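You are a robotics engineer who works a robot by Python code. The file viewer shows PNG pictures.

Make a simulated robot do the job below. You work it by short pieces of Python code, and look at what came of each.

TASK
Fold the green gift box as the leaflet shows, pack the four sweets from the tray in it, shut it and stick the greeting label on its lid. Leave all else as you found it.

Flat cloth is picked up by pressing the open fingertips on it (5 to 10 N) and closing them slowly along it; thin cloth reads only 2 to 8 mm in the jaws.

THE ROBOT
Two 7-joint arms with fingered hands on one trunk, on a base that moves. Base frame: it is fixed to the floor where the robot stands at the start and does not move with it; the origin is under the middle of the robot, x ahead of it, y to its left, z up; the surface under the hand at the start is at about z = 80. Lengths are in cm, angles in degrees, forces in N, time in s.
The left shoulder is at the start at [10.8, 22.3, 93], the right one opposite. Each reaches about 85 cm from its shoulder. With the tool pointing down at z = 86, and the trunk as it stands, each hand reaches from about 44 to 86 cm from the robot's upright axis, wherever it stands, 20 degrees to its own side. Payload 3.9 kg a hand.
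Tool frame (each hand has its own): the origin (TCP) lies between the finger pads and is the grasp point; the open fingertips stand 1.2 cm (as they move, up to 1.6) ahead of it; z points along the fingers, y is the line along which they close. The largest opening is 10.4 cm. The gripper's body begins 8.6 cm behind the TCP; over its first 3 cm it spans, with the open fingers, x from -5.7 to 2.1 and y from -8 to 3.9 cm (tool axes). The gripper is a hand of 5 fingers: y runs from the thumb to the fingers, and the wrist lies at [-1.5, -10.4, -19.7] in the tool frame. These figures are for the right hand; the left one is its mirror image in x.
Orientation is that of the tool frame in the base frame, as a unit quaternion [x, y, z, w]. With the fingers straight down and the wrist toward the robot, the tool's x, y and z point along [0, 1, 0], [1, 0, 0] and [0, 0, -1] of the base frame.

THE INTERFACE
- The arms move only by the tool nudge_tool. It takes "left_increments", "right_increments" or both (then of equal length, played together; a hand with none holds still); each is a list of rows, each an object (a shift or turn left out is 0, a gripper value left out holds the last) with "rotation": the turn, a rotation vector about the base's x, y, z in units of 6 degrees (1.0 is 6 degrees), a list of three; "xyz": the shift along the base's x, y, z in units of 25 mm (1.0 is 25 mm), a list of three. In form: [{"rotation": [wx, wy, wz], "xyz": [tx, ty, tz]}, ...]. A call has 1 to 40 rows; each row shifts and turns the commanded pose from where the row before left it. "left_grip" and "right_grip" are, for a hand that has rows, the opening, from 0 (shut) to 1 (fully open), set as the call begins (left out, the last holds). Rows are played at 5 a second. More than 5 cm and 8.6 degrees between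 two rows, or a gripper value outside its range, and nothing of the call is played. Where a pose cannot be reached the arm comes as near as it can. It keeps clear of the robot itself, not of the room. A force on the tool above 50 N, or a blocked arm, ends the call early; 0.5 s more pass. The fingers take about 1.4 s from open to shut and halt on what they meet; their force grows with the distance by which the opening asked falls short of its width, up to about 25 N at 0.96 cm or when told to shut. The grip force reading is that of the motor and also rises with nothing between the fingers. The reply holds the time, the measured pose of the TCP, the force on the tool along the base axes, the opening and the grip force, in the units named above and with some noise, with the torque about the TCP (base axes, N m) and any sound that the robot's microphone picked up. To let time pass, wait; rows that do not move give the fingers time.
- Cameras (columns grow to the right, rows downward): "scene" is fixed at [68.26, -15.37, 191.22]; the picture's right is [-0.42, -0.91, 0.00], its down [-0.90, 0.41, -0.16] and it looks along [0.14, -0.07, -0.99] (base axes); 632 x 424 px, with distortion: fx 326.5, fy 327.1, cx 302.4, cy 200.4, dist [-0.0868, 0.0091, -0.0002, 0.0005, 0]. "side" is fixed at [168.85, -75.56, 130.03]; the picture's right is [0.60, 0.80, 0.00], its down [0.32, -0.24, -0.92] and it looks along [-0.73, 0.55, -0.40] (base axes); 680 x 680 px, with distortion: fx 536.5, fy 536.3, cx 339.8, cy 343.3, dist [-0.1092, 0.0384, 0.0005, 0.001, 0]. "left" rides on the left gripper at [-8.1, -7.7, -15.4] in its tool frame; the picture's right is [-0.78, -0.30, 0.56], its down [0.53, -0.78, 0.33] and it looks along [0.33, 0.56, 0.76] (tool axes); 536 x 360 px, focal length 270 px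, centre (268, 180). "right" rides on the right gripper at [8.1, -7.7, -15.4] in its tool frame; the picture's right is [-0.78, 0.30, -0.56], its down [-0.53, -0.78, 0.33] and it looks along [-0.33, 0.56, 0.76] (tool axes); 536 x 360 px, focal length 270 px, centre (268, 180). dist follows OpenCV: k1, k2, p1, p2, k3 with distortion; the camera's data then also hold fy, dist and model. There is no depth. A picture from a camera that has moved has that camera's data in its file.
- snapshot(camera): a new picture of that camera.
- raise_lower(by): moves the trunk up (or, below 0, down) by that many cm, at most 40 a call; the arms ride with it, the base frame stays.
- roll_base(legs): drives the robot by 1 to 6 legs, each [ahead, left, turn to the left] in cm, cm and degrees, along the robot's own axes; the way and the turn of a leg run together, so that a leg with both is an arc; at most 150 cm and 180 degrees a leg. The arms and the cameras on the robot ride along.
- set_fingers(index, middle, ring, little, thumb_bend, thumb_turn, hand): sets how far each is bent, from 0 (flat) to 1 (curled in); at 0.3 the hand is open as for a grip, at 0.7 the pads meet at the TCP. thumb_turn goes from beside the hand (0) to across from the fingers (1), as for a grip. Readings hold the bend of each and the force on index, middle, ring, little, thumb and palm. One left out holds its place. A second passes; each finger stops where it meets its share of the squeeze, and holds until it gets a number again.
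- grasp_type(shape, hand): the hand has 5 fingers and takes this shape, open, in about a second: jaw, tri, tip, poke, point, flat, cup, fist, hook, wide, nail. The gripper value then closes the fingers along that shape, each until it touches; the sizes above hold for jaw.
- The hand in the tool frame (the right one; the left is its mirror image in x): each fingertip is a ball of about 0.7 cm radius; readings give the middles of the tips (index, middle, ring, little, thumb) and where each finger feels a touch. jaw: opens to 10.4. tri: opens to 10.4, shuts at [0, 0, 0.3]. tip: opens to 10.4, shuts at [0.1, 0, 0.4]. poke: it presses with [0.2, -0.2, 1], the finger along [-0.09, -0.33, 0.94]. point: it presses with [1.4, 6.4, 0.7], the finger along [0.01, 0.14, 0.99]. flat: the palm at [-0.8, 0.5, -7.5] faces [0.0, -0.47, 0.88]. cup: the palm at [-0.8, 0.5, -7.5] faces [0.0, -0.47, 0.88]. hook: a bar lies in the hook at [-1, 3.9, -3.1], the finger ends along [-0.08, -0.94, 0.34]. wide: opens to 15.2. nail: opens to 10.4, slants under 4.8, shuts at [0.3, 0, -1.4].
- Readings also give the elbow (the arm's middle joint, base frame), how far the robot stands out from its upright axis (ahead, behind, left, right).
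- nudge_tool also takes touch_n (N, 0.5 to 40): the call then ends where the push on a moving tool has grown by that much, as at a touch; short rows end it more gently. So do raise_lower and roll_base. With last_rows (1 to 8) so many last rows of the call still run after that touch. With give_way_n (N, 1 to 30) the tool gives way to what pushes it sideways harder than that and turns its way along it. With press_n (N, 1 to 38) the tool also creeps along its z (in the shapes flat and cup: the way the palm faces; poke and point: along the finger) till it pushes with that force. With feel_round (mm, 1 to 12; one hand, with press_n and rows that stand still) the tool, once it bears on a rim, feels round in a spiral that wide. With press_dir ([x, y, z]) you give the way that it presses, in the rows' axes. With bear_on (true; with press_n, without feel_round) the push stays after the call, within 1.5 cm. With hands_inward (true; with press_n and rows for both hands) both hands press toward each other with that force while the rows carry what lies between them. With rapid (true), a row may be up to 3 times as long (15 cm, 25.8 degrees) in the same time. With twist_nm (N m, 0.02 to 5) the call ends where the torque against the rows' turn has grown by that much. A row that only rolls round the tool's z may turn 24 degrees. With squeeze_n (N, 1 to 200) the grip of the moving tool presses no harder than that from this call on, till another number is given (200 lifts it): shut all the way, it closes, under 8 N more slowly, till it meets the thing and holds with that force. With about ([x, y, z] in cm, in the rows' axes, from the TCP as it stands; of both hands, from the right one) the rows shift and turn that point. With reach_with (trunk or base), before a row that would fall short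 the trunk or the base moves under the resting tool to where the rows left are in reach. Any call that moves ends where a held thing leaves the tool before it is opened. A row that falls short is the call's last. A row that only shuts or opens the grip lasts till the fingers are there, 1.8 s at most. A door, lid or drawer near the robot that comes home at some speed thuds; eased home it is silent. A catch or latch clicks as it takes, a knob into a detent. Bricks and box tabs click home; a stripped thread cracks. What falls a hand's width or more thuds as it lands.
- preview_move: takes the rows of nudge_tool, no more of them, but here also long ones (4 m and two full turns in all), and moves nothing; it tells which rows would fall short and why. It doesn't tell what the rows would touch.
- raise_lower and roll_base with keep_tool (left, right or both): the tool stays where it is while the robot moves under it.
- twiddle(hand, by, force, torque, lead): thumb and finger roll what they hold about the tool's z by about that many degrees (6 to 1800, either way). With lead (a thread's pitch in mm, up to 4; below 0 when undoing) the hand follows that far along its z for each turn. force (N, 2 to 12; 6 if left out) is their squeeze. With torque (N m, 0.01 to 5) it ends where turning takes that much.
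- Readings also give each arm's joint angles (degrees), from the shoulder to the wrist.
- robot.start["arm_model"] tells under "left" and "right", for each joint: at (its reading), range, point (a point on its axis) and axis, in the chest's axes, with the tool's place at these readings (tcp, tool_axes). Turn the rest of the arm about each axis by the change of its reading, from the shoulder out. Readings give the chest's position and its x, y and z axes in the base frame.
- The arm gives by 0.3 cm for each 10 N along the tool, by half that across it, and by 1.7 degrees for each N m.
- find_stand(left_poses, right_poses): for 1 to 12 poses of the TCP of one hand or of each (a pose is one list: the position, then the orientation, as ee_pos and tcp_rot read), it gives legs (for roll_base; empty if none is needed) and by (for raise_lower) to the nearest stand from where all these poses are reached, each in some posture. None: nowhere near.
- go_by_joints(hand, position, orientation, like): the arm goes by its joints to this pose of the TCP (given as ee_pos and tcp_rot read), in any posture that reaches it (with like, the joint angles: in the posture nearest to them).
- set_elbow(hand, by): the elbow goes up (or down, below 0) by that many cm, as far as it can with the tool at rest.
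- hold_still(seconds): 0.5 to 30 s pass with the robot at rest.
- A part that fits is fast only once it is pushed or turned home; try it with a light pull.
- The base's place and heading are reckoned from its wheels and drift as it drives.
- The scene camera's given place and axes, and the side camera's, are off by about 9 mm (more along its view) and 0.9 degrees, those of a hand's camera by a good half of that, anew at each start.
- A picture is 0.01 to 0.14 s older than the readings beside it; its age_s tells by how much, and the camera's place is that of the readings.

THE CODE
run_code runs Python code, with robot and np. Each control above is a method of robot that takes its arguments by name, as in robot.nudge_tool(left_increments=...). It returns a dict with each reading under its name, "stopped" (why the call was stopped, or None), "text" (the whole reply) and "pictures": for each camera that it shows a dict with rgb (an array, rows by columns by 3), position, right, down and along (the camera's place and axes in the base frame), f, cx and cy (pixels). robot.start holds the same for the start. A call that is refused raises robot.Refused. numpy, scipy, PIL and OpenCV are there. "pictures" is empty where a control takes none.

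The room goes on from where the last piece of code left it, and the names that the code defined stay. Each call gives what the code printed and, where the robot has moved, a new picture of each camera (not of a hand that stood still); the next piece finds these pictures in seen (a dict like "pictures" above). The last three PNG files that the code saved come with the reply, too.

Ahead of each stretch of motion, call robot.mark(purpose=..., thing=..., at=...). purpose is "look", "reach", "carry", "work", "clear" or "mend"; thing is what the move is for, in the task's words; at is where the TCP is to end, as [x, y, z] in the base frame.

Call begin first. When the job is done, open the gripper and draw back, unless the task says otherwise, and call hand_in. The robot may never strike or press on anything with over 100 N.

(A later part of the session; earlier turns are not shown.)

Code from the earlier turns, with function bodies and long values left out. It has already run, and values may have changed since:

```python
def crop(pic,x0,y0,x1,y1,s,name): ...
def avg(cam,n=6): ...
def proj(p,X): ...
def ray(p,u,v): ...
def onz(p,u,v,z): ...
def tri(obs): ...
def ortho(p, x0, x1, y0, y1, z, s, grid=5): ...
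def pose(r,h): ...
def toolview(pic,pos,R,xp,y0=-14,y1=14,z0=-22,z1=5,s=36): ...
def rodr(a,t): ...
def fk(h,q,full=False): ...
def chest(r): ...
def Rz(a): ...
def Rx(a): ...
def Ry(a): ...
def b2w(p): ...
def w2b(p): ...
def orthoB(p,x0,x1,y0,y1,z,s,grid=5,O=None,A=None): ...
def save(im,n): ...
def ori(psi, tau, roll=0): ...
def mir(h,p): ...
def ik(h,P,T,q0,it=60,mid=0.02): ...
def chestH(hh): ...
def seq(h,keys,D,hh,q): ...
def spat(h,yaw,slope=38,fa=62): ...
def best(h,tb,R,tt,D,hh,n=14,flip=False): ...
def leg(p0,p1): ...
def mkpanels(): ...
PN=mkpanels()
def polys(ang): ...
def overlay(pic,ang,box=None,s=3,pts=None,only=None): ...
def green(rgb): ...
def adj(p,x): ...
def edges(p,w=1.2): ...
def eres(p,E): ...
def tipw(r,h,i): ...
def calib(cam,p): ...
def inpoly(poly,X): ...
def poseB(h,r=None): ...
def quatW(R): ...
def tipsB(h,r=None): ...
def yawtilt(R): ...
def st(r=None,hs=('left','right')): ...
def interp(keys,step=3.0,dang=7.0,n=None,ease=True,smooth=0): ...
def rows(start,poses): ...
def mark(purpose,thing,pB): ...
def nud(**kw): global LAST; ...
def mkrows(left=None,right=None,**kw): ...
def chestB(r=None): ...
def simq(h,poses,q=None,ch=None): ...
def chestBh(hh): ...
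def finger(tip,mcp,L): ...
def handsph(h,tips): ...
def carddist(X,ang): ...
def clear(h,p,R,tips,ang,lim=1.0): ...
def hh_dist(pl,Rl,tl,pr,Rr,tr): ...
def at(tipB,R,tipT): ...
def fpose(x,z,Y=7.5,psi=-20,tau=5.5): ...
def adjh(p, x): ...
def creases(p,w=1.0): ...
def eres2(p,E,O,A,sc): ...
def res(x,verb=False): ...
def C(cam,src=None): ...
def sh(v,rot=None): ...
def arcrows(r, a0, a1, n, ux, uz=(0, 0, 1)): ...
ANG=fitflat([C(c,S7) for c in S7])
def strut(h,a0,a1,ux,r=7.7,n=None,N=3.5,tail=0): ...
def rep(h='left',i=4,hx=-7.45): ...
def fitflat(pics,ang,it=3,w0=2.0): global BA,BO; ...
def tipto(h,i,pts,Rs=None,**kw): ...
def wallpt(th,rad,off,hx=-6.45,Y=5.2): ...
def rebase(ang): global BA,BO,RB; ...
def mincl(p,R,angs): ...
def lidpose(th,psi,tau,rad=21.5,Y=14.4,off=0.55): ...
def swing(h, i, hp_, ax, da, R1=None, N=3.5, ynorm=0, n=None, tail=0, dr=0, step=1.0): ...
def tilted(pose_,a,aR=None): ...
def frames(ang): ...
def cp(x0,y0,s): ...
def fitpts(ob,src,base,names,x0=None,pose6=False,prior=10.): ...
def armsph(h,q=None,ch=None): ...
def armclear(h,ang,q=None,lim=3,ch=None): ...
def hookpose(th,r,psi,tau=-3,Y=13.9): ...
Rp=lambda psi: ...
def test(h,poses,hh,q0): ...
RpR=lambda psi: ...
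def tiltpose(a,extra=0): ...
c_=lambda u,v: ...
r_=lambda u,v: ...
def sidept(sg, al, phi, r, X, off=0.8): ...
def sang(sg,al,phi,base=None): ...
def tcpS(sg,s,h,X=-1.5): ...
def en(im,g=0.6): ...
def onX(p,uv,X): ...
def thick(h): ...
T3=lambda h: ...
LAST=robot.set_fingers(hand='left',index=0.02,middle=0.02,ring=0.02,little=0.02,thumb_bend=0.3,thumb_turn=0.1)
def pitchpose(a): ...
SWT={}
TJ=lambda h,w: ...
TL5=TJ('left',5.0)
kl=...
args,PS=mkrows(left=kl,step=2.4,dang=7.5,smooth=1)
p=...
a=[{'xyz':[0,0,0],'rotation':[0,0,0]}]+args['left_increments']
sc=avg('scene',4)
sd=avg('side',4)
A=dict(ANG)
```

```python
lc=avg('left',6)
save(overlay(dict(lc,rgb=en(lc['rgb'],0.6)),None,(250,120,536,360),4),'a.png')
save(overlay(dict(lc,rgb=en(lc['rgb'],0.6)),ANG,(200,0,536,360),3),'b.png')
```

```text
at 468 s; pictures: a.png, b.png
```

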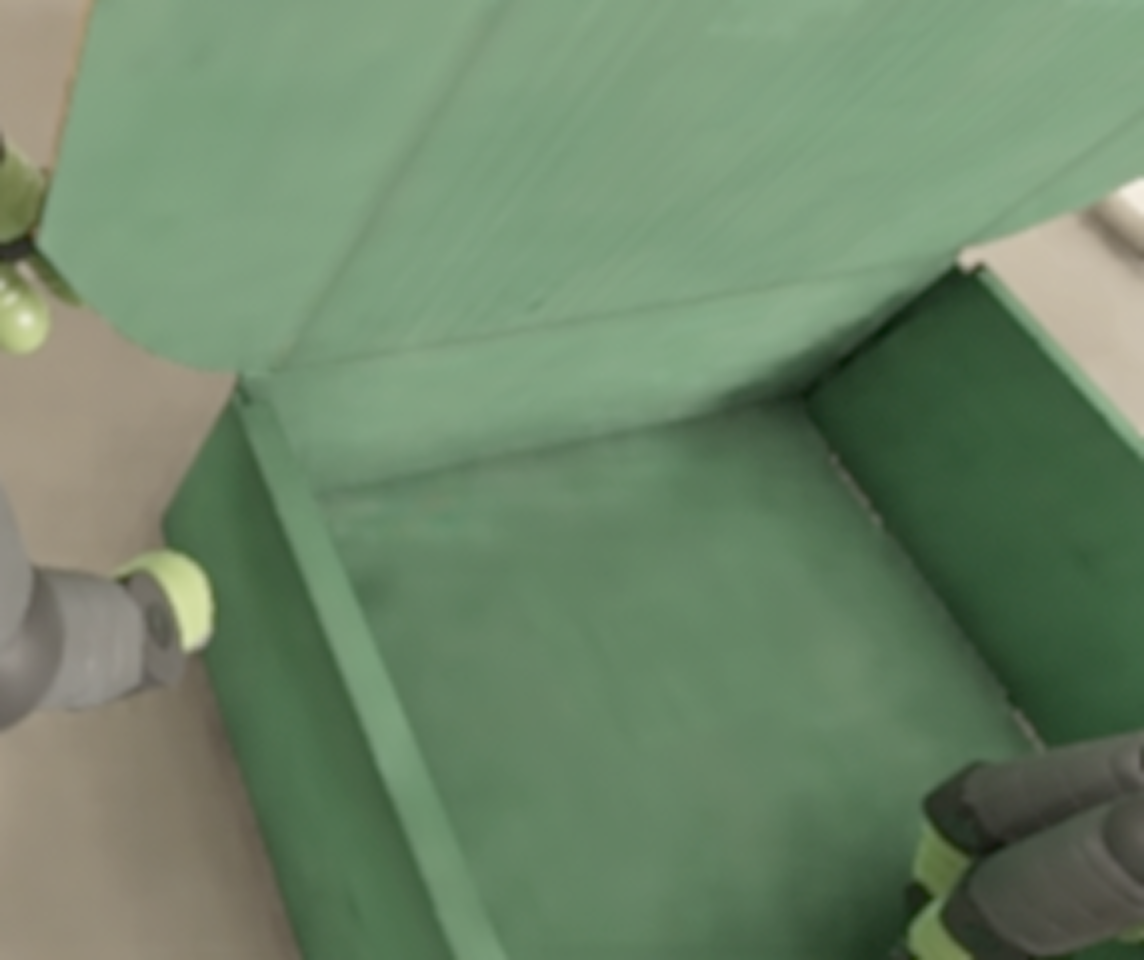

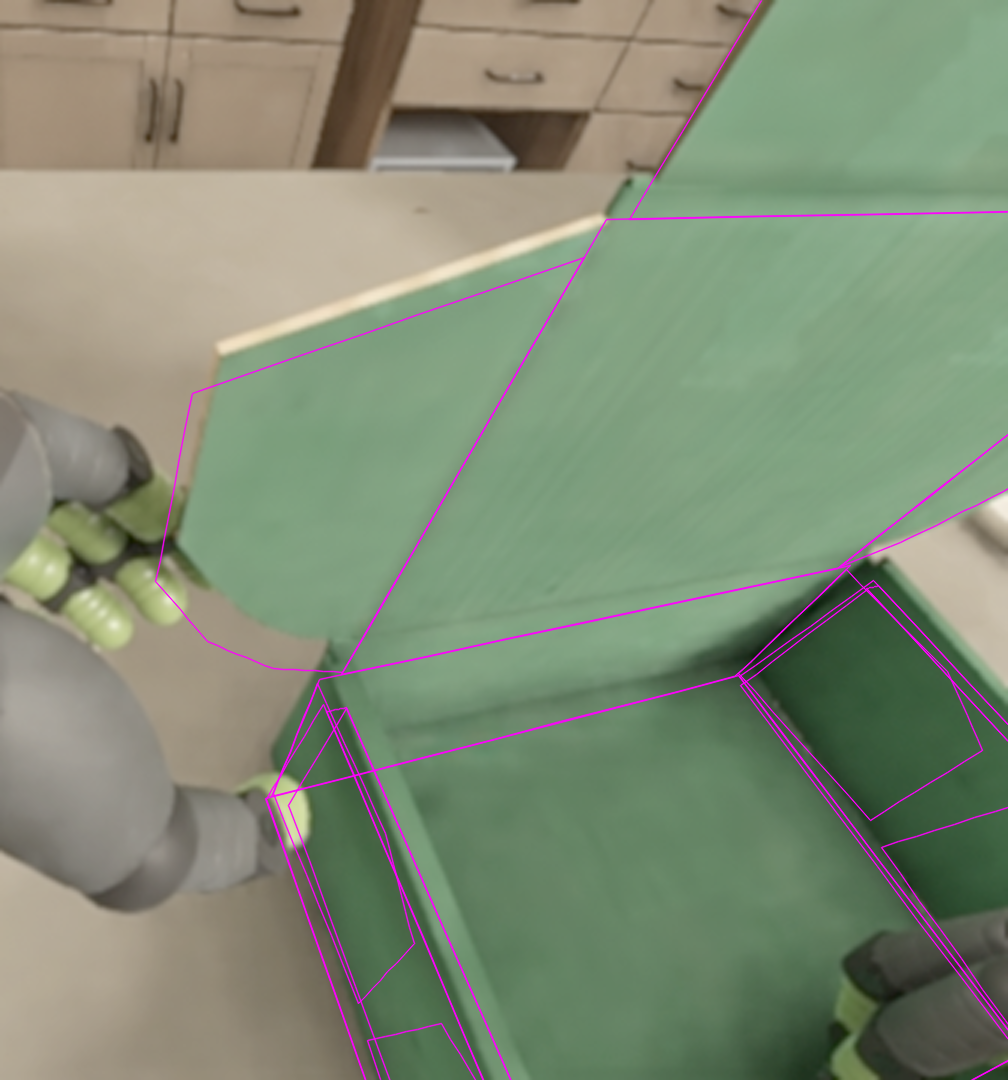

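```python
for n in PN: print(n,PN[n])
sd=avg('side',8);sc=avg('scene',8)
save(overlay(dict(sd,rgb=en(sd['rgb'],0.7)),None,(180,200,340,440),5),'a.png')
save(overlay(dict(sc,rgb=en(sc['rgb'],0.7)),None,(285,120,395,270),7),'b.png')
```

```text
base (None, None, None, [(-7.8, -12.05), (7.8, -12.05), (7.8, 12.05), (-7.8, 12.05)])
back ('base', (7.8, 0), (0, -1, 0), [(7.8, -11.8), (15.55, -11.8), (15.55, 11.8), (7.8, 11.8)])
front ('base', (-7.8, 0), (0, 1, 0), [(-7.8, -11.8), (-15.5, -11.8), (-15.5, 11.8), (-7.8, 11.8)])
lid ('back', (15.55, 0), (0, -1, 0), [(15.55, -11.05), (30.8, -11.05), (30.8, 11.05), (15.55, 11.05)])
tuck ('lid', (30.8, 0), (0, -1, 0), [(30.8, -10.55), (35.9, -10.55), (37.3, -10), (37.9, -8.6), (37.9, 8.6), (37.3, 10), (35.9, 10.55), (30.8, 10.55)])
dustL ('lid', (0, 11.05), (1, 0, 0), [(30.1, 11.05), (27.75, 17.85), (22.3, 17.85), (19.2, 16.1), (16.9, 13.7), (15.7, 11.05)])
ebL ('back', (0, 11.8), (1, 0, 0), [(8.1, 11.8), (15.3, 11.8), (15.0, 16.6), (13.7, 19.15), (8.1, 19.15)])
efL ('front', (0, 11.8), (1, 0, 0), [(-8.1, 11.8), (-15.3, 11.8), (-15.0, 16.6), (-13.7, 19.15), (-8.1, 19.15)])
sideL ('base', (0, 12.05), (1, 0, 0), [(-7.75, 12.05), (7.75, 12.05), (7.75, 19.85), (-7.75, 19.85)])
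spL ('sideL', (0, 19.85), (1, 0, 0), [(-7.5, 19.85), (7.5, 19.85), (7.5, 20.5), (-7.5, 20.5)])
inL ('spL', (0, 20.5), (1, 0, 0), [(-7.45, 20.5), (7.45, 20.5), (7.25, 28.0), (-7.25, 28.0)])
dustR ('lid', (0, -11.05), (-1, 0, 0), [(30.1, -11.05), (27.75, -17.85), (22.3, -17.85), (19.2, -16.1), (16.9, -13.7), (15.7, -11.05)])
ebR ('back', (0, -11.8), (-1, 0, 0), [(8.1, -11.8), (15.3, -11.8), (15.0, -16.6), (13.7, -19.15), (8.1, -19.15)])
efR ('front', (0, -11.8), (-1, 0, 0), [(-8.1, -11.8), (-15.3, -11.8), (-15.0, -16.6), (-13.7, -19.15), (-8.1, -19.15)])
sideR ('base', (0, -12.05), (-1, 0, 0), [(-7.75, -12.05), (7.75, -12.05), (7.75, -19.85), (-7.75, -19.85)])
spR ('sideR', (0, -19.85), (-1, 0, 0), [(-7.5, -19.85), (7.5, -19.85), (7.5, -20.5), (-7.5, -20.5)])
inR ('spR', (0, -20.5), (-1, 0, 0), [(-7.45, -20.5), (7.45, -20.5), (7.25, -28.0), (-7.25, -28.0)])
at 468 s; pictures: a.png, b.png
```

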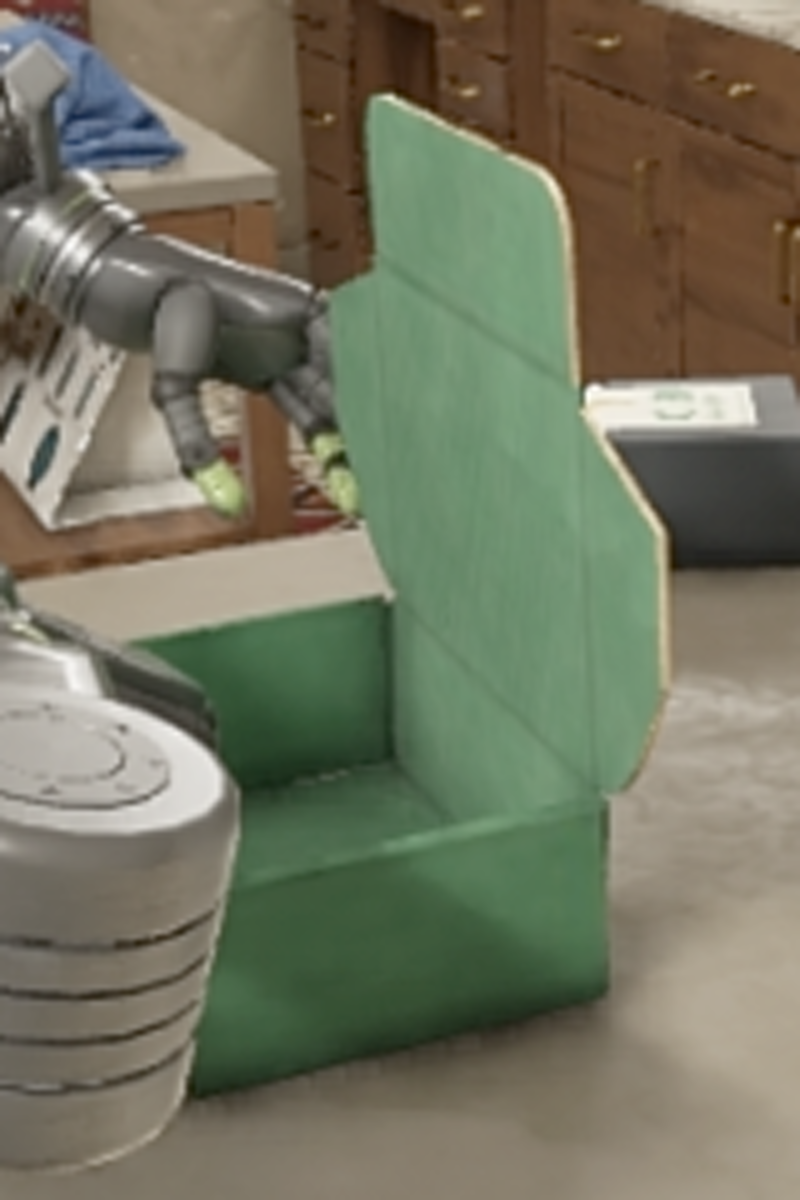

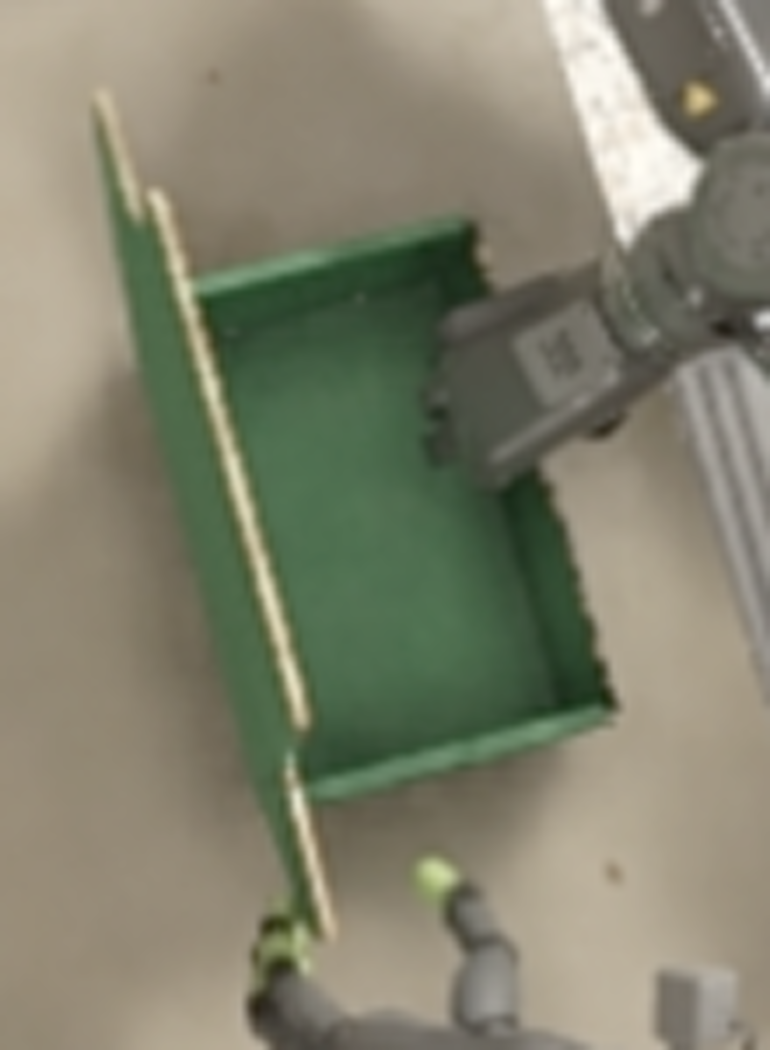

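```python
s=cp(180,200,5);c=cp(285,120,7);l=cp(200,0,3);l2=cp(250,120,4)
ob=[('side','base',(7.8,-12.05),s(606,993)),('side','base',(-7.8,-12.05),s(196,1094)),('side','base',(7.75,11.35),s(392,760)),
('side','dustR',(27.75,-17.85),s(663,535)),('side','dustR',(22.3,-17.85),s(665,688)),('side','lid',(30.8,-11.05),s(578,395)),('side','dustL',(27.75,17.85),s(330,293)),('side','sideR',(7.75,-19.85),s(604,805)),
('scene','sideL',(-7.75,19.85),c(615,718)),('scene','sideR',(-7.75,-19.85),c(470,216)),('scene','dustR',(27.75,-17.85),c(102,92)),('scene','dustL',(27.75,17.85),c(329,937)),
('left','lid',(30.8,11.05),l(630,180)),('left','dustL',(27.75,17.85),l(218,350)),('left','dustL',(22.3,17.85),l(180,542)),('left','base',(7.8,12.05),l(273,750)),('left','base',(7.75,-11.35),l2(805,398)),('left','back',(15.55,-11.8),l(868,560))]
src={'side':sd,'scene':sc,'left':lc}
A=fitpts(ob,src,ANG,['back','lid','dustL','dustR'],x0=np.zeros(6),pose6=True)
A2=fitpts(ob,src,ANG,['dx','dy','yaw','back','lid','dustL','dustR'])
save(overlay(C('side',src),A,(180,200,340,440),5),'a.png')
save(overlay(C('left',src),A,(200,0,536,360),3),'b.png')
```

```text
rms 1.49 {'back': np.float64(88.0), 'lid': np.float64(0.1), 'dustL': np.float64(0.7), 'dustR': np.float64(-0.0)} [ 0.8 -0.3  0.3  0.3 -1.4 -2. ]
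rms 2.76 {'dx': np.float64(0.9), 'dy': np.float64(-0.5), 'yaw': np.float64(-2.4), 'back': np.float64(89.8), 'lid': np.float64(-0.0), 'dustL': np.float64(-2.0), 'dustR': np.float64(-0.7)} []
at 468 s; pictures: a.png, b.png
```

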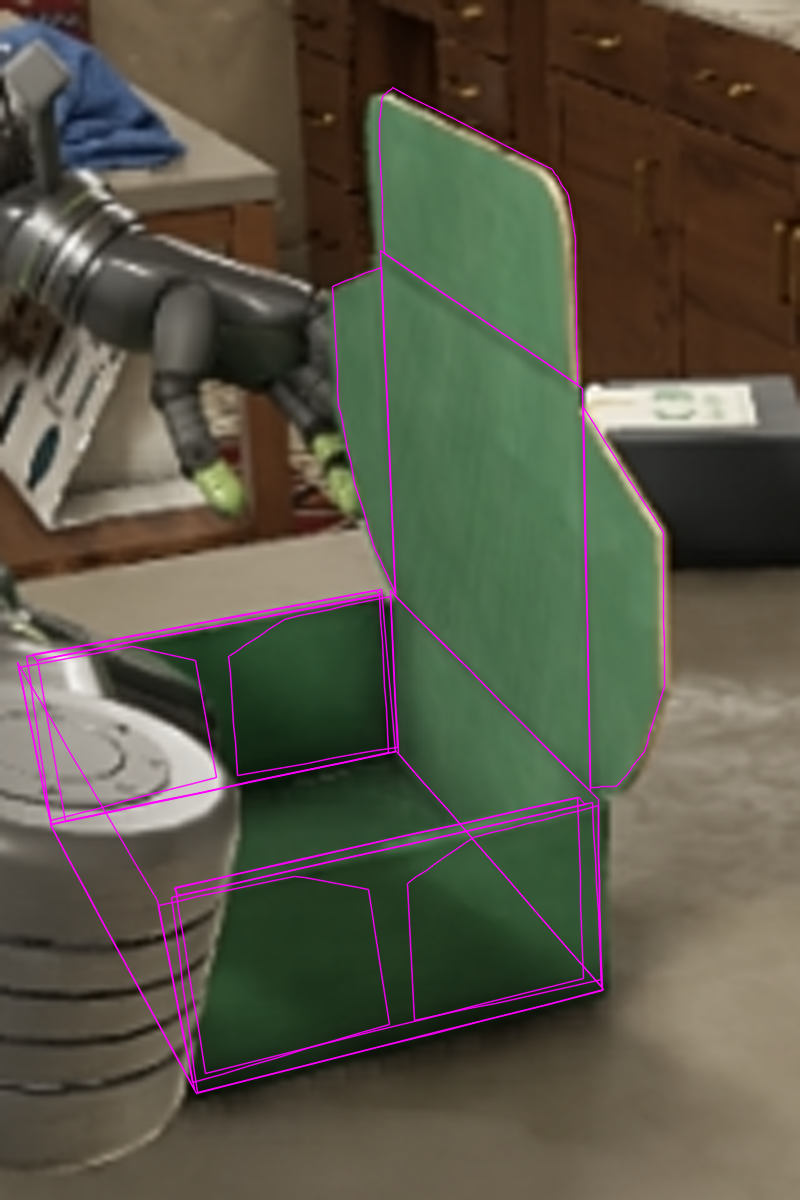

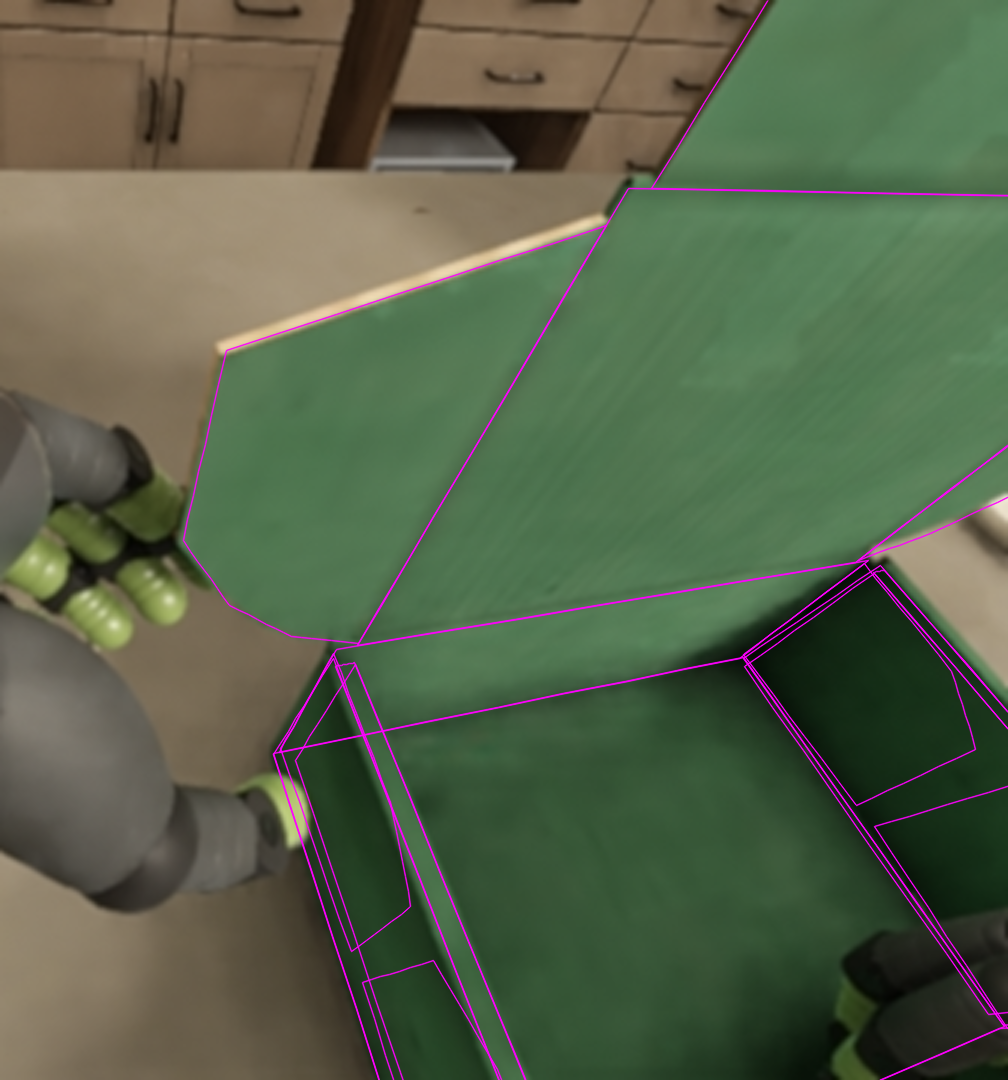

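```python
# sweets -> world (undo last small rebase approx)
SW={n:np.array([b2w(Rz(0.6)@(q-[0.1,0.1,0])) for q in v]) for n,v in SWT.items()}
ANG.update(dx=0.8,dy=-0.3,yaw=-2.0,back=88,lid=1,front=88);rebase(ANG)
st()
for n,v in SW.items():
    q=np.array([w2b(x) for x in v]);print(n,np.round(q.mean(0),1))
save(overlay(C('side',src),None,(230,430,560,660),3,pts=np.vstack(list(SW.values()))),'a.png')
R=ori(0,0,-45);tt=np.array(LAST['left_fingertips'][0]);TT=np.array(LAST['left_fingertips'])
path=[(7.0,16.3),(5.2,16.2),(3.8,15.7),(2.7,14.4),(2.5,12.4),(3.2,10.2),(4.6,8.0)]
KP=[at((x,y,13.4),R,tt) for x,y in path]
qs=simq('left',KP)
pr,Rr=poseB('right');tr=np.array(LAST['right_fingertips'])
for (x,y),k,q in zip(path,KP,qs):
    for lean in (0,15):
        A=dict(ANG,lid=lean);F=frames(A)['lid'];v=F[0].T@(np.array([x,y,13.4])-F[1]);rr=np.hypot(v[1]-11.05,v[2]);a=np.degrees(np.arctan2(v[2]-.125,v[1]-11.05)+np.arcsin(.85/rr))
        A['dustL']=a;print((x,y),lean,'flat x',round(v[0],1),'r',round(rr,1),'ang',round(a),clear('left',k[0],k[1],TT,A,0.5),hh_dist(k[0],k[1],TT,pr,Rr,tr),q if lean==0 else '')
print('packing')
for Y,psi,w in((4.3,90,7.5),(4.3,0,11.5),(-4.3,90,7.5)):
    print(Y,psi,clear('right',np.array([0,Y,1.3]),ori(psi,0,0),TJ('right',w),dict(ANG,dustL=97),1.5))
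    print(Y,psi,clear('right',np.array([0,Y,9]),ori(psi,0,0),TJ('right',w),dict(ANG,dustL=97),1.5))
```

```text
t 468.4 stopped: None
  left tcp [ 5.54 17.46 12.4 ] ori [2.1, -0.1, -45.3] F [0.6 0.6 0.3] w 4.95 ff [0.4, 0.1, 0.1, 0.0, 0.1, 0.1] idx [ 8.78 16.88 12.53] th [ 2.25 17.2  12.21] q [107, 64, -109, 108, 88, -23, 63]
  right tcp [-8.15 -1.61  2.86] ori [10.8, 0.2, 0.1] F [ 2.8 -1.1 16.9] w 0.03 ff [19.9, 6.0, 1.9, 0.0, 23.4, 0.0] idx [-7.67 -0.78  2.37] th [-8.73 -1.38  2.67] q [80, 27, -86, 126, 38, -92, 84]
  * ['left_touch: [[-0.72, 2.53, 0.42], -, -, -, -]', 'right_still pressing with: 16', 'right_touch: [[0.74, 0.31, 0.47], [-0.86, -0.13, 0.29], [-2.55, -0.37, -0.06], -, [0.18, -0.23, 0.21]]', "left joints allow a turn about the tool's z of: [0.0, -170.0]", 'heard: click, click, click, click']
kleicha [  8.3 -45.1   1.8]
date [ -5.3 -47.    1.7]
apricot [ 10.4 -56.4   1.4]
sesame [ -5.6 -56.4   1.4]
(7.0, 16.3) 0 flat x 21.0 r 5.4 ang 23 ['idx3/dustL 0.0'] (16.2, 'th3', 'palm') ([105, 66, -103, 110, 89, -28, 61], 0.0, 0)
(7.0, 16.3) 15 flat x 21.2 r 5.3 ang 7 ['idx3/dustL 0.0', 'mid3/dustL 0.3'] (16.2, 'th3', 'palm') 
(5.2, 16.2) 0 flat x 21.0 r 6.1 ang 39 ['idx3/dustL -0.0'] (15.6, 'th3', 'palm') ([102, 69, -99, 114, 85, -29, 65], 0.0, 0)
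(5.2, 16.2) 15 flat x 21.6 r 5.4 ang 26 ['idx3/dustL -0.0'] (15.6, 'th3', 'palm') 
(3.8, 15.7) 0 flat x 20.9 r 6.5 ang 51 ['idx3/dustL 0.1'] (14.8, 'th3', 'palm') ([99, 70, -96, 117, 81, -31, 69], 0.0, 0)
(3.8, 15.7) 15 flat x 21.9 r 5.6 ang 41 ['idx3/dustL -0.0'] (14.8, 'th3', 'palm') 
(2.7, 14.4) 0 flat x 20.9 r 6.6 ang 66 ['idx3/dustL 0.1'] (13.3, 'th3', 'palm') ([97, 70, -93, 120, 75, -32, 75], 0.0, 0)
(2.7, 14.4) 15 flat x 22.1 r 5.3 ang 59 ['idx3/dustL -0.0'] (13.3, 'th3', 'palm') 
(2.5, 12.4) 0 flat x 20.9 r 6.0 ang 85 ['idx3/dustL -0.0'] (11.3, 'th3', 'palm') ([94, 67, -91, 122, 69, -34, 81], 0.0, 0)
(2.5, 12.4) 15 flat x 22.2 r 4.5 ang 83 ['idx3/dustL -0.0'] (11.3, 'th3', 'palm') 
(3.2, 10.2) 0 flat x 20.9 r 5.3 ang 109 ['idx3/dustL -0.0'] (9.3, 'th3', 'palm') ([92, 63, -88, 121, 65, -36, 85], 0.0, 0)
(3.2, 10.2) 15 flat x 22.0 r 3.7 ang 117 ['idx2/dustL 0.3', 'idx3/dustL -0.0'] (9.3, 'th3', 'palm') 
(4.6, 8.0) 0 flat x 21.0 r 4.9 ang 140 ['idx2/dustL -0.0', 'idx3/dustL -0.0'] (7.7, 'th3', 'palm') ([91, 58, -86, 118, 63, -38, 88], 0.0, 0)
(4.6, 8.0) 15 flat x 21.7 r 3.8 ang 158 ['idx1/lid -0.7', 'idx2/lid -0.6', 'idx3/lid 0.3', 'mid1/lid 0.1', 'mid2/lid -0.2', 'mid3/lid 0.4', 'idx1/dustL -0.8', 'idx2/dustL -0.7', 'idx3/dustL -0.5', 'mid1/dustL 0.1', 'mid2/dustL -0.2', 'mid3/dustL -0.0'] (7.7, 'th3', 'palm') 
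packing
4.3 90 ['idx2/base 1.4', 'idx3/base -0.1', 'mid2/base 1.4', 'mid3/base -0.1', 'ring3/base 0.3', 'th3/base 0.0', 'wristj/lid 1.5', 'mid1/ebL 1.3', 'mid2/ebL 1.4', 'ring1/ebL 1.3', 'ring2/ebL 1.3', 'ring3/ebL 1.5', 'idx1/inL 1.4', 'idx2/inL 1.4', 'mid1/inL 0.9', 'mid2/inL 1.0', 'mid3/inL 1.2', 'ring1/inL 0.9', 'ring2/inL 0.9', 'ring3/inL 1.1', 'idx3/table 0.2', 'mid3/table 0.2', 'ring3/table 0.6', 'th3/table 0.3']
4.3 90 ['lit2/dustL 1.1', 'lit3/dustL 0.8', 'mid1/dustL 0.4', 'mid2/dustL 0.5', 'ring1/dustL -0.1', 'ring2/dustL -0.0', 'ring3/dustL 0.6']
4.3 0 ['idx3/base -0.1', 'mid2/base 1.4', 'mid3/base -0.1', 'ring3/base 0.3', 'th3/base 0.0', 'idx2/back 1.3', 'idx3/back 0.6', 'lit3/back 0.4', 'mid2/back 1.0', 'mid3/back 0.6', 'ring2/back 1.1', 'ring3/back 0.4', 'th2/front 1.1', 'th3/front 0.5', 'idx3/table 0.2', 'mid3/table 0.2', 'ring3/table 0.6', 'th3/table 0.3']
4.3 0 ['idx3/back 1.0', 'mid3/back 1.0', 'ring3/back 1.0', 'th3/front 1.0', 'idx2/lid 1.5', 'idx3/lid 0.9', 'lit3/lid 0.6', 'mid2/lid 1.2', 'mid3/lid 0.8', 'ring2/lid 1.3', 'ring3/lid 0.7']
-4.3 90 ['idx2/base 1.4', 'idx3/base -0.1', 'mid2/base 1.4', 'mid3/base -0.1', 'ring3/base 0.3', 'th3/base 0.0', 'wristj/dustR 1.5', 'th1/spR 1.3', 'th1/inR 1.1', 'idx3/table 0.2', 'mid3/table 0.2', 'ring3/table 0.6', 'th3/table 0.3']
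-4.3 90 []
at 468 s; pictures: a.png
```

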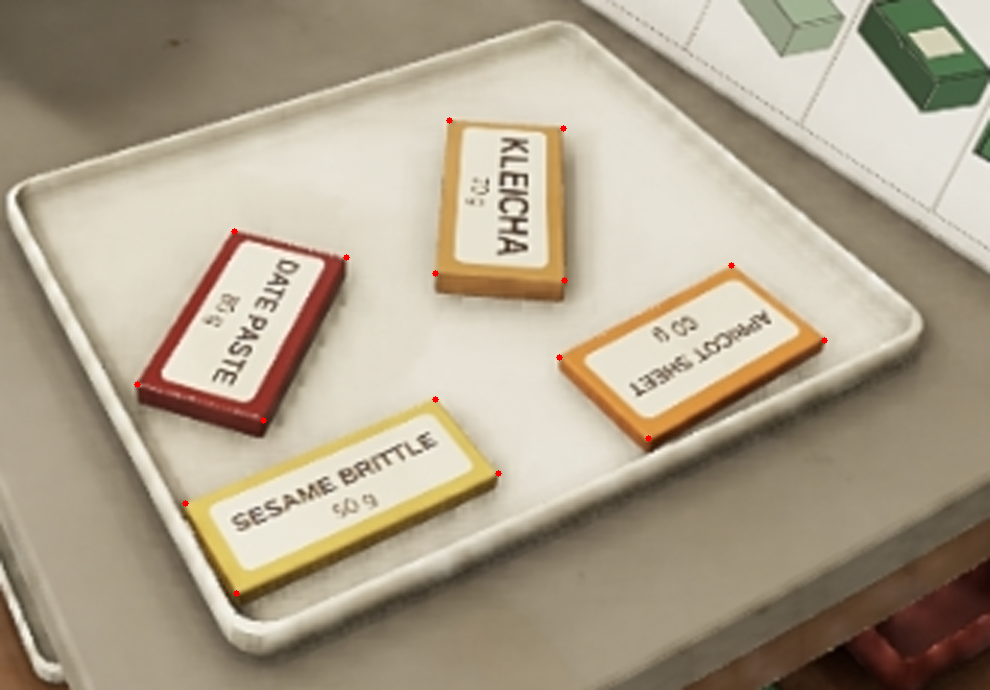

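```python
KP=[at((x,y,13.3),R,tt) for x,y in path[:5]]
a,PS=mkrows(left=KP,step=0.9,smooth=1)
mark('work','left dust flap of the lid',KP[-1][0])
nud(**a);st()
sc=avg('scene',4);lc=seen['left']
save(overlay(dict(sc,rgb=en(sc['rgb'],0.7)),None,(285,120,395,270),6),'b.png')
```

```text
t 471.1 stopped: None
  left tcp [-0.76 13.26 13.19] ori [0.2, 0.1, -45.0] F [ 1.2  2.7 -0.4] w 4.81 ff [3.3, 0.1, 0.0, 0.0, 0.0, 0.0] idx [ 2.27 12.53 13.24] th [-4.06 13.12 13.  ] q [107, 67, -107, 122, 67, -28, 86]
  right tcp [-8.42 -1.68  3.04] ori [10.8, -0.0, 0.1] F [-3.4 -3.  14.7] w 0.03 ff [19.1, 5.0, 1.1, 0.1, 24.9, 0.0] idx [-7.94 -0.9   2.65] th [-9.14 -1.56  2.83] q [80, 27, -86, 126, 38, -92, 84]
  * ['left_touch: [[-0.92, 3.28, 1.18], -, -, -, -]', 'right_still pressing with: 16', 'right_touch: [[0.84, 0.25, 0.44], [-0.9, -0.07, 0.43], [-2.61, -0.52, 0.02], -, [0.19, -0.31, 0.19]]', "left joints allow a turn about the tool's z of: [10.0, -160.0]", 'heard: click, click']
at 471 s; pictures: scene, left, side, b.png
```

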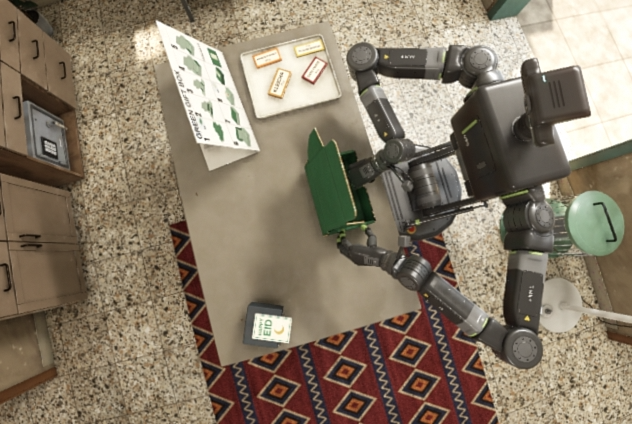

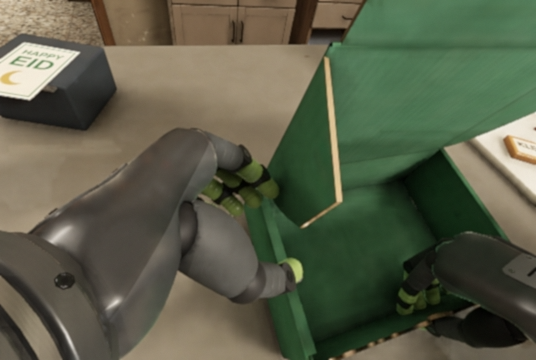

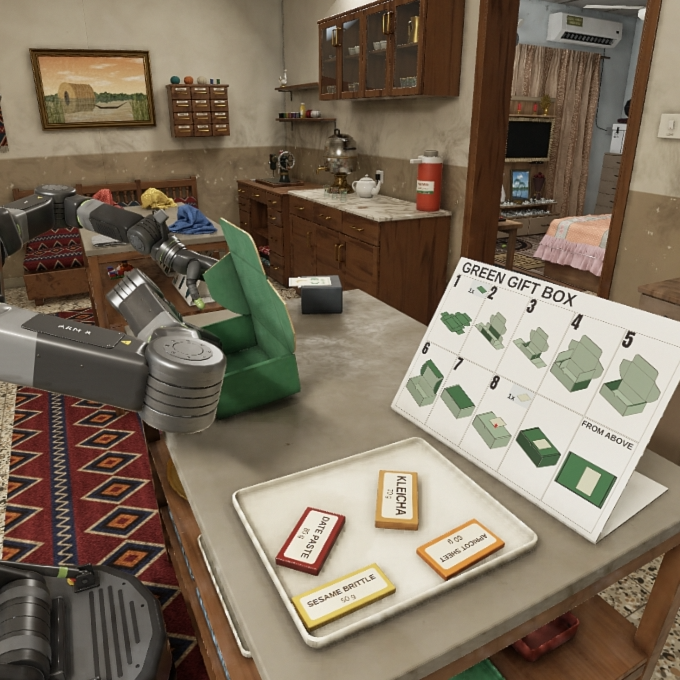

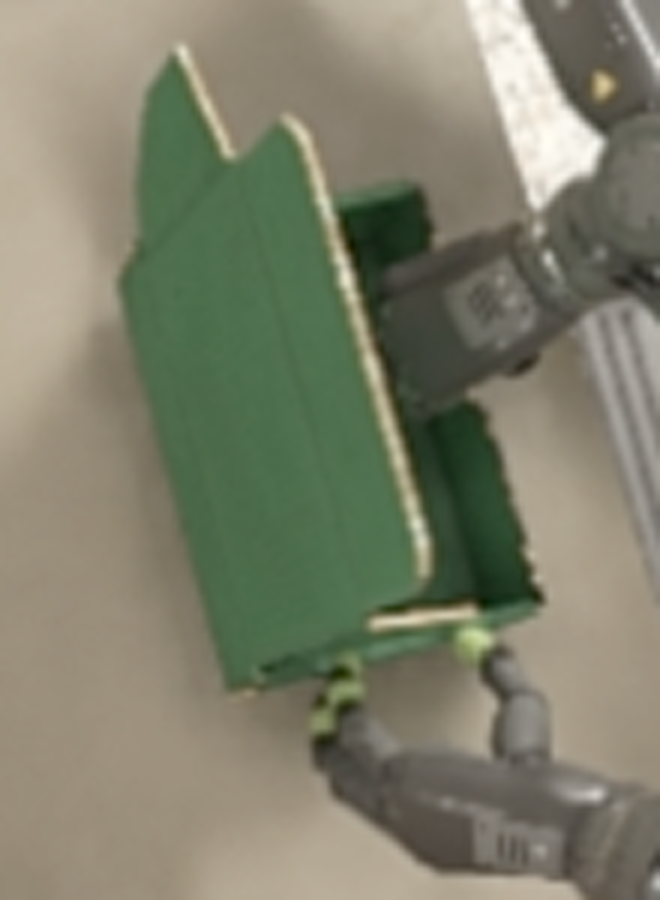

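```python
sd=avg('side',8);lc=avg('left',6)
save(overlay(dict(sd,rgb=en(sd['rgb'],0.7)),None,(180,200,340,440),5),'a.png')
save(overlay(dict(lc,rgb=en(lc['rgb'],0.6)),None,(200,0,536,360),3),'b.png')
```

```text
at 471 s; pictures: a.png, b.png
```

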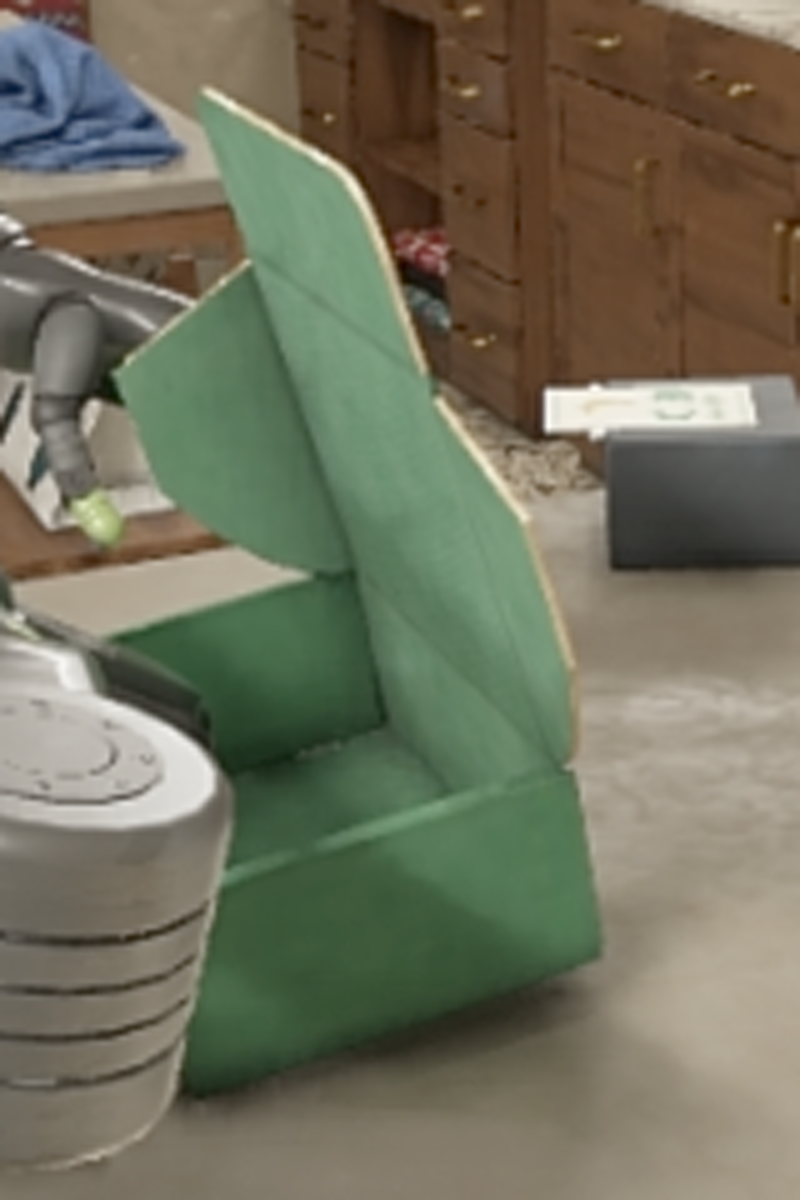

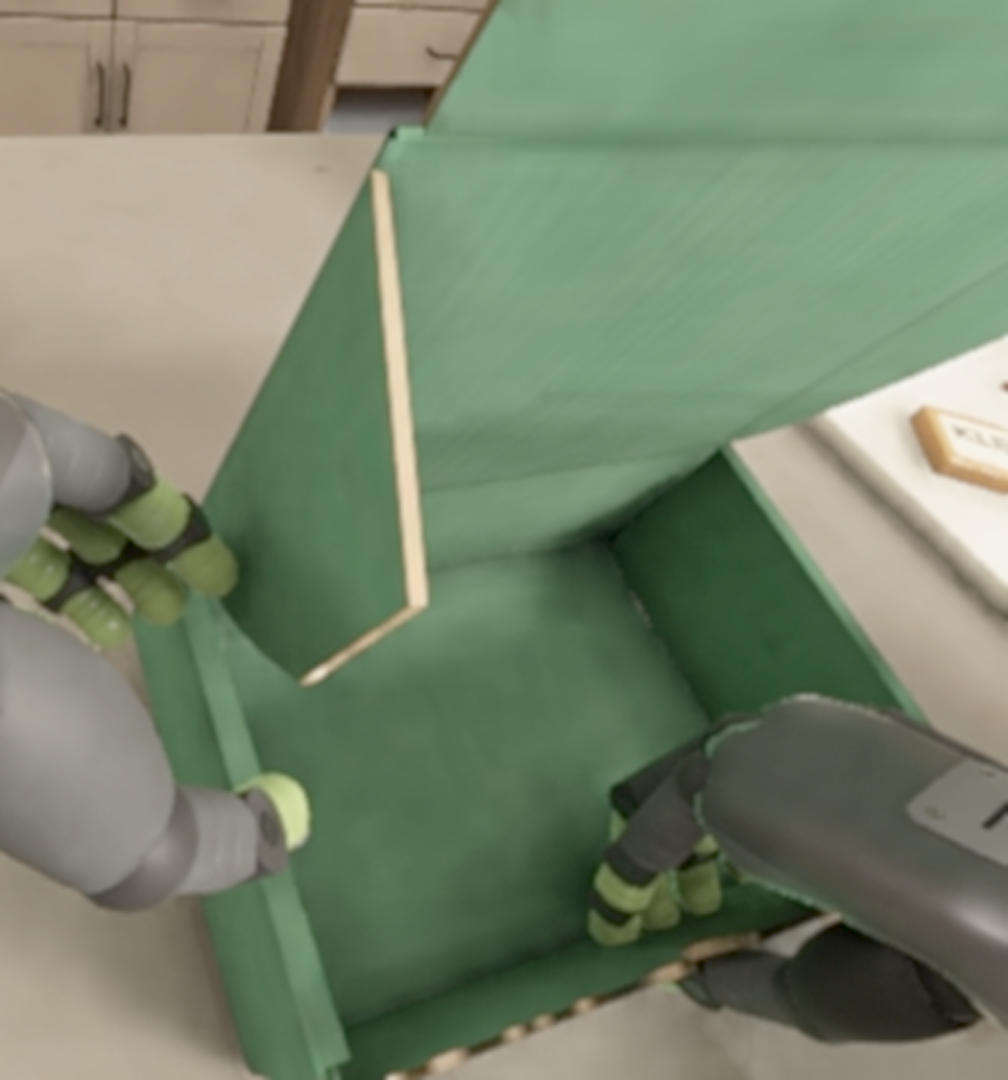

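```python
s=cp(180,200,5);c=cp(285,120,6);l=cp(200,0,3)
ob=[('side','base',(7.8,-12.05),s(600,958)),('side','base',(-7.8,-12.05),s(190,1094)),('side','base',(7.75,11.35),s(385,722)),
('side','dustR',(27.75,-17.85),s(528,520)),('side','dustR',(22.3,-17.85),s(572,670)),('side','lid',(30.8,-11.05),s(432,380)),('side','dustL',(27.75,17.85),s(118,374)),('side','dustL',(22.3,17.85),s(162,492)),('side','sideR',(7.75,-19.85),s(570,772)),
('scene','sideL',(-7.75,19.85),c(543,607)),('scene','sideR',(-7.75,-19.85),c(418,182)),('scene','dustR',(27.75,-17.85),c(180,47)),('scene','dustL',(27.75,17.85),c(474,611)),('scene','dustL',(30.1,11.05),c(371,625)),
('left','lid',(30.8,11.05),l(395,130)),('left','dustL',(27.75,17.85),l(417,604)),('left','dustL',(22.3,17.85),l(305,683)),('left','base',(7.75,-11.35),l(610,538)),('left','back',(15.55,-11.8),l(725,442))]
src={'side':sd,'scene':sc,'left':lc}
A=fitpts(ob,src,dict(ANG,dustL=88,lid=15),['lid','dustL','dustR'],x0=np.zeros(6),pose6=True)
save(overlay(C('left',src),A,(200,0,536,360),3),'b.png')
F=frames(A)['dustL'];print(F[0].T@(tipsB('left')[0]-F[1]))
```

```text
rms 1.07 {'lid': np.float64(10.1), 'dustL': np.float64(84.2), 'dustR': np.float64(2.7)} [-0.4 -0.3  1.2 -0.3 -7.2  0.4]
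[19.84919859 14.42170494 -1.28294169]
at 471 s; pictures: b.png
```

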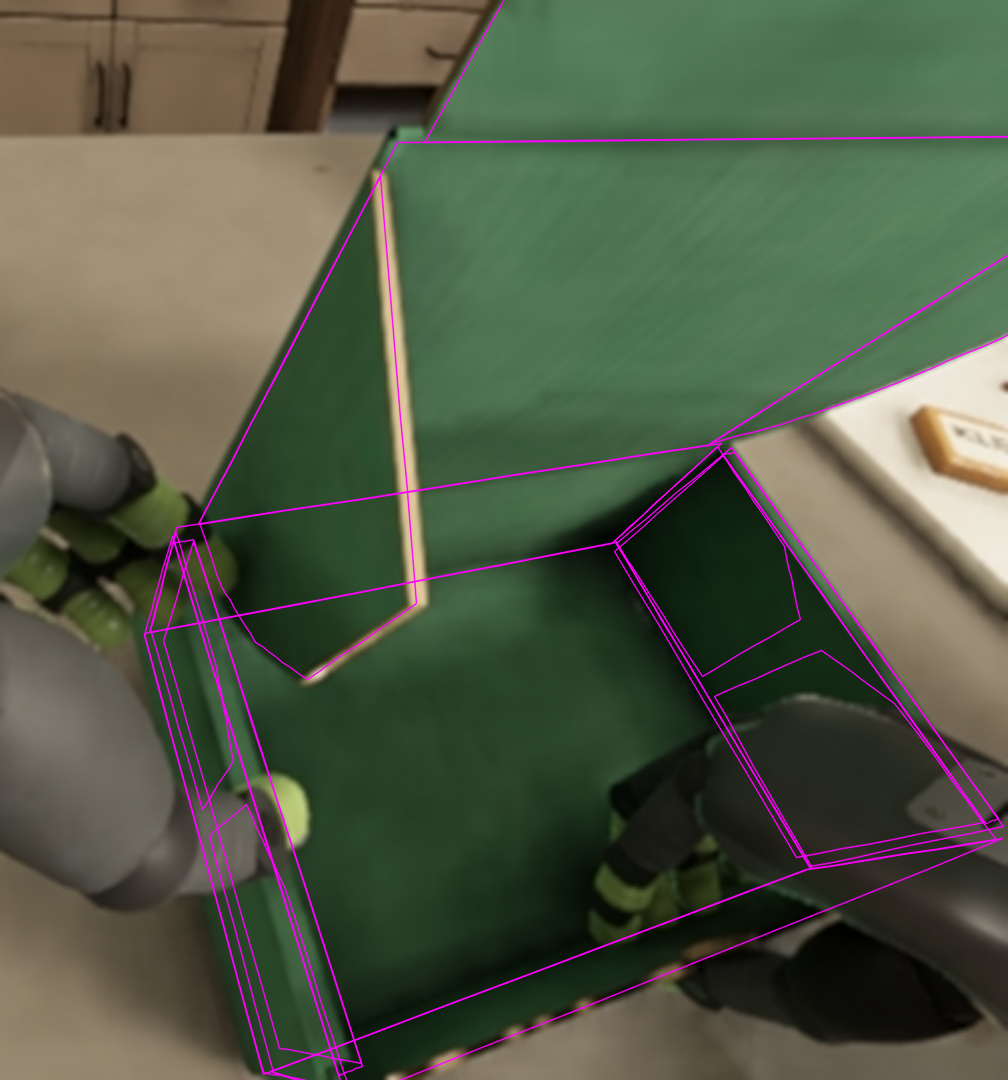

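```python
def flapTip(a,r,h,s=1,cx=8.0):
    a=np.radians(a);return np.array([cx-r*np.sin(a)+0.85*np.cos(a),s*(11.05+r*np.cos(a)+0.85*np.sin(a)),h])
pts=[(2.9,13.9,13.9),flapTip(57,5.8,14.7),flapTip(57,5.8,14.7)]+[flapTip(a,5.8-0.72*np.radians(a-57),14.7) for a in np.linspace(57,130,11)[1:]]
print(np.round(pts,1))
R=ori(0,0,-45);tt=np.array(LAST['left_fingertips'][0]);TT=np.array(LAST['left_fingertips'])
PS=[at(q,R,tt) for q in pts]
print(simq('left',PS)[::3]);print(clear('left',PS[-1][0],R,TT,dict(ANG,dustL=130),1.0))
mark('work','left dust flap of the lid',PS[-1][0])
nud(left_increments=rows(poseB('left'),PS),);st()
sd=avg('side',6);lc=avg('left',4);sc=avg('scene',4)
save(overlay(dict(sd,rgb=en(sd['rgb'],0.7)),None,(180,200,340,440),5),'a.png')
save(overlay(dict(lc,rgb=en(lc['rgb'],0.6)),None,(200,0,536,360),3),'b.png')
save(overlay(dict(sc,rgb=en(sc['rgb'],0.7)),None,(285,120,395,270),6),'c.png')
```

```text
[[ 2.9 13.9 13.9]
 [ 3.6 14.9 14.7]
 [ 3.6 14.9 14.7]
 [ 3.2 14.3 14.7]
 [ 2.9 13.6 14.7]
 [ 2.7 12.9 14.7]
 [ 2.6 12.3 14.7]
 [ 2.6 11.6 14.7]
 [ 2.7 10.9 14.7]
 [ 2.8 10.3 14.7]
 [ 3.1  9.6 14.7]
 [ 3.4  9.1 14.7]
 [ 3.7  8.6 14.7]]
[([106, 68, -103, 120, 75, -29, 77], 0.0, 0), ([98, 69, -93, 119, 78, -33, 73], 0.0, 0), ([93, 67, -86, 121, 71, -37, 79], 0.0, 0), ([88, 63, -82, 121, 67, -40, 83], 0.0, 0), ([86, 59, -78, 120, 65, -42, 85], 0.0, 0)]
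['idx2/dustL 0.4', 'idx3/dustL 0.1', 'mid2/dustL 1.0']
t 474.2 stopped: None
  left tcp [ 0.52  9.17 14.75] ori [-0.2, 0.1, -44.9] F [-1.5  2.5  1. ] w 4.89 ff [2.9, 0.1, 0.0, 0.0, 0.1, 0.0] idx [ 3.62  8.42 14.9 ] th [-2.78  9.05 14.56] q [109, 59, -106, 120, 63, -31, 94]
  right tcp [-8.04 -1.67  2.85] ori [10.8, 0.1, 0.1] F [ 1.7 -1.9 13.6] w 0.03 ff [19.2, 5.7, 2.6, 0.1, 24.1, 0.1] idx [-7.45 -0.81  2.3 ] th [-8.67 -1.62  2.64] q [80, 27, -86, 125, 38, -92, 83]
  * ['left_touch: [[-1.13, 3.83, 0.58], -, -, -, -]', 'right_still pressing with: 16', 'right_touch: [[0.72, 0.37, 0.49], [-1.03, -0.02, 0.31], [-2.67, -0.41, 0.1], -, [0.19, -0.14, 0.25]]', "left joints allow a turn about the tool's z of: [20.0, -160.0]"]
at 474 s; pictures: scene, left, side, a.png, b.png, c.png
```

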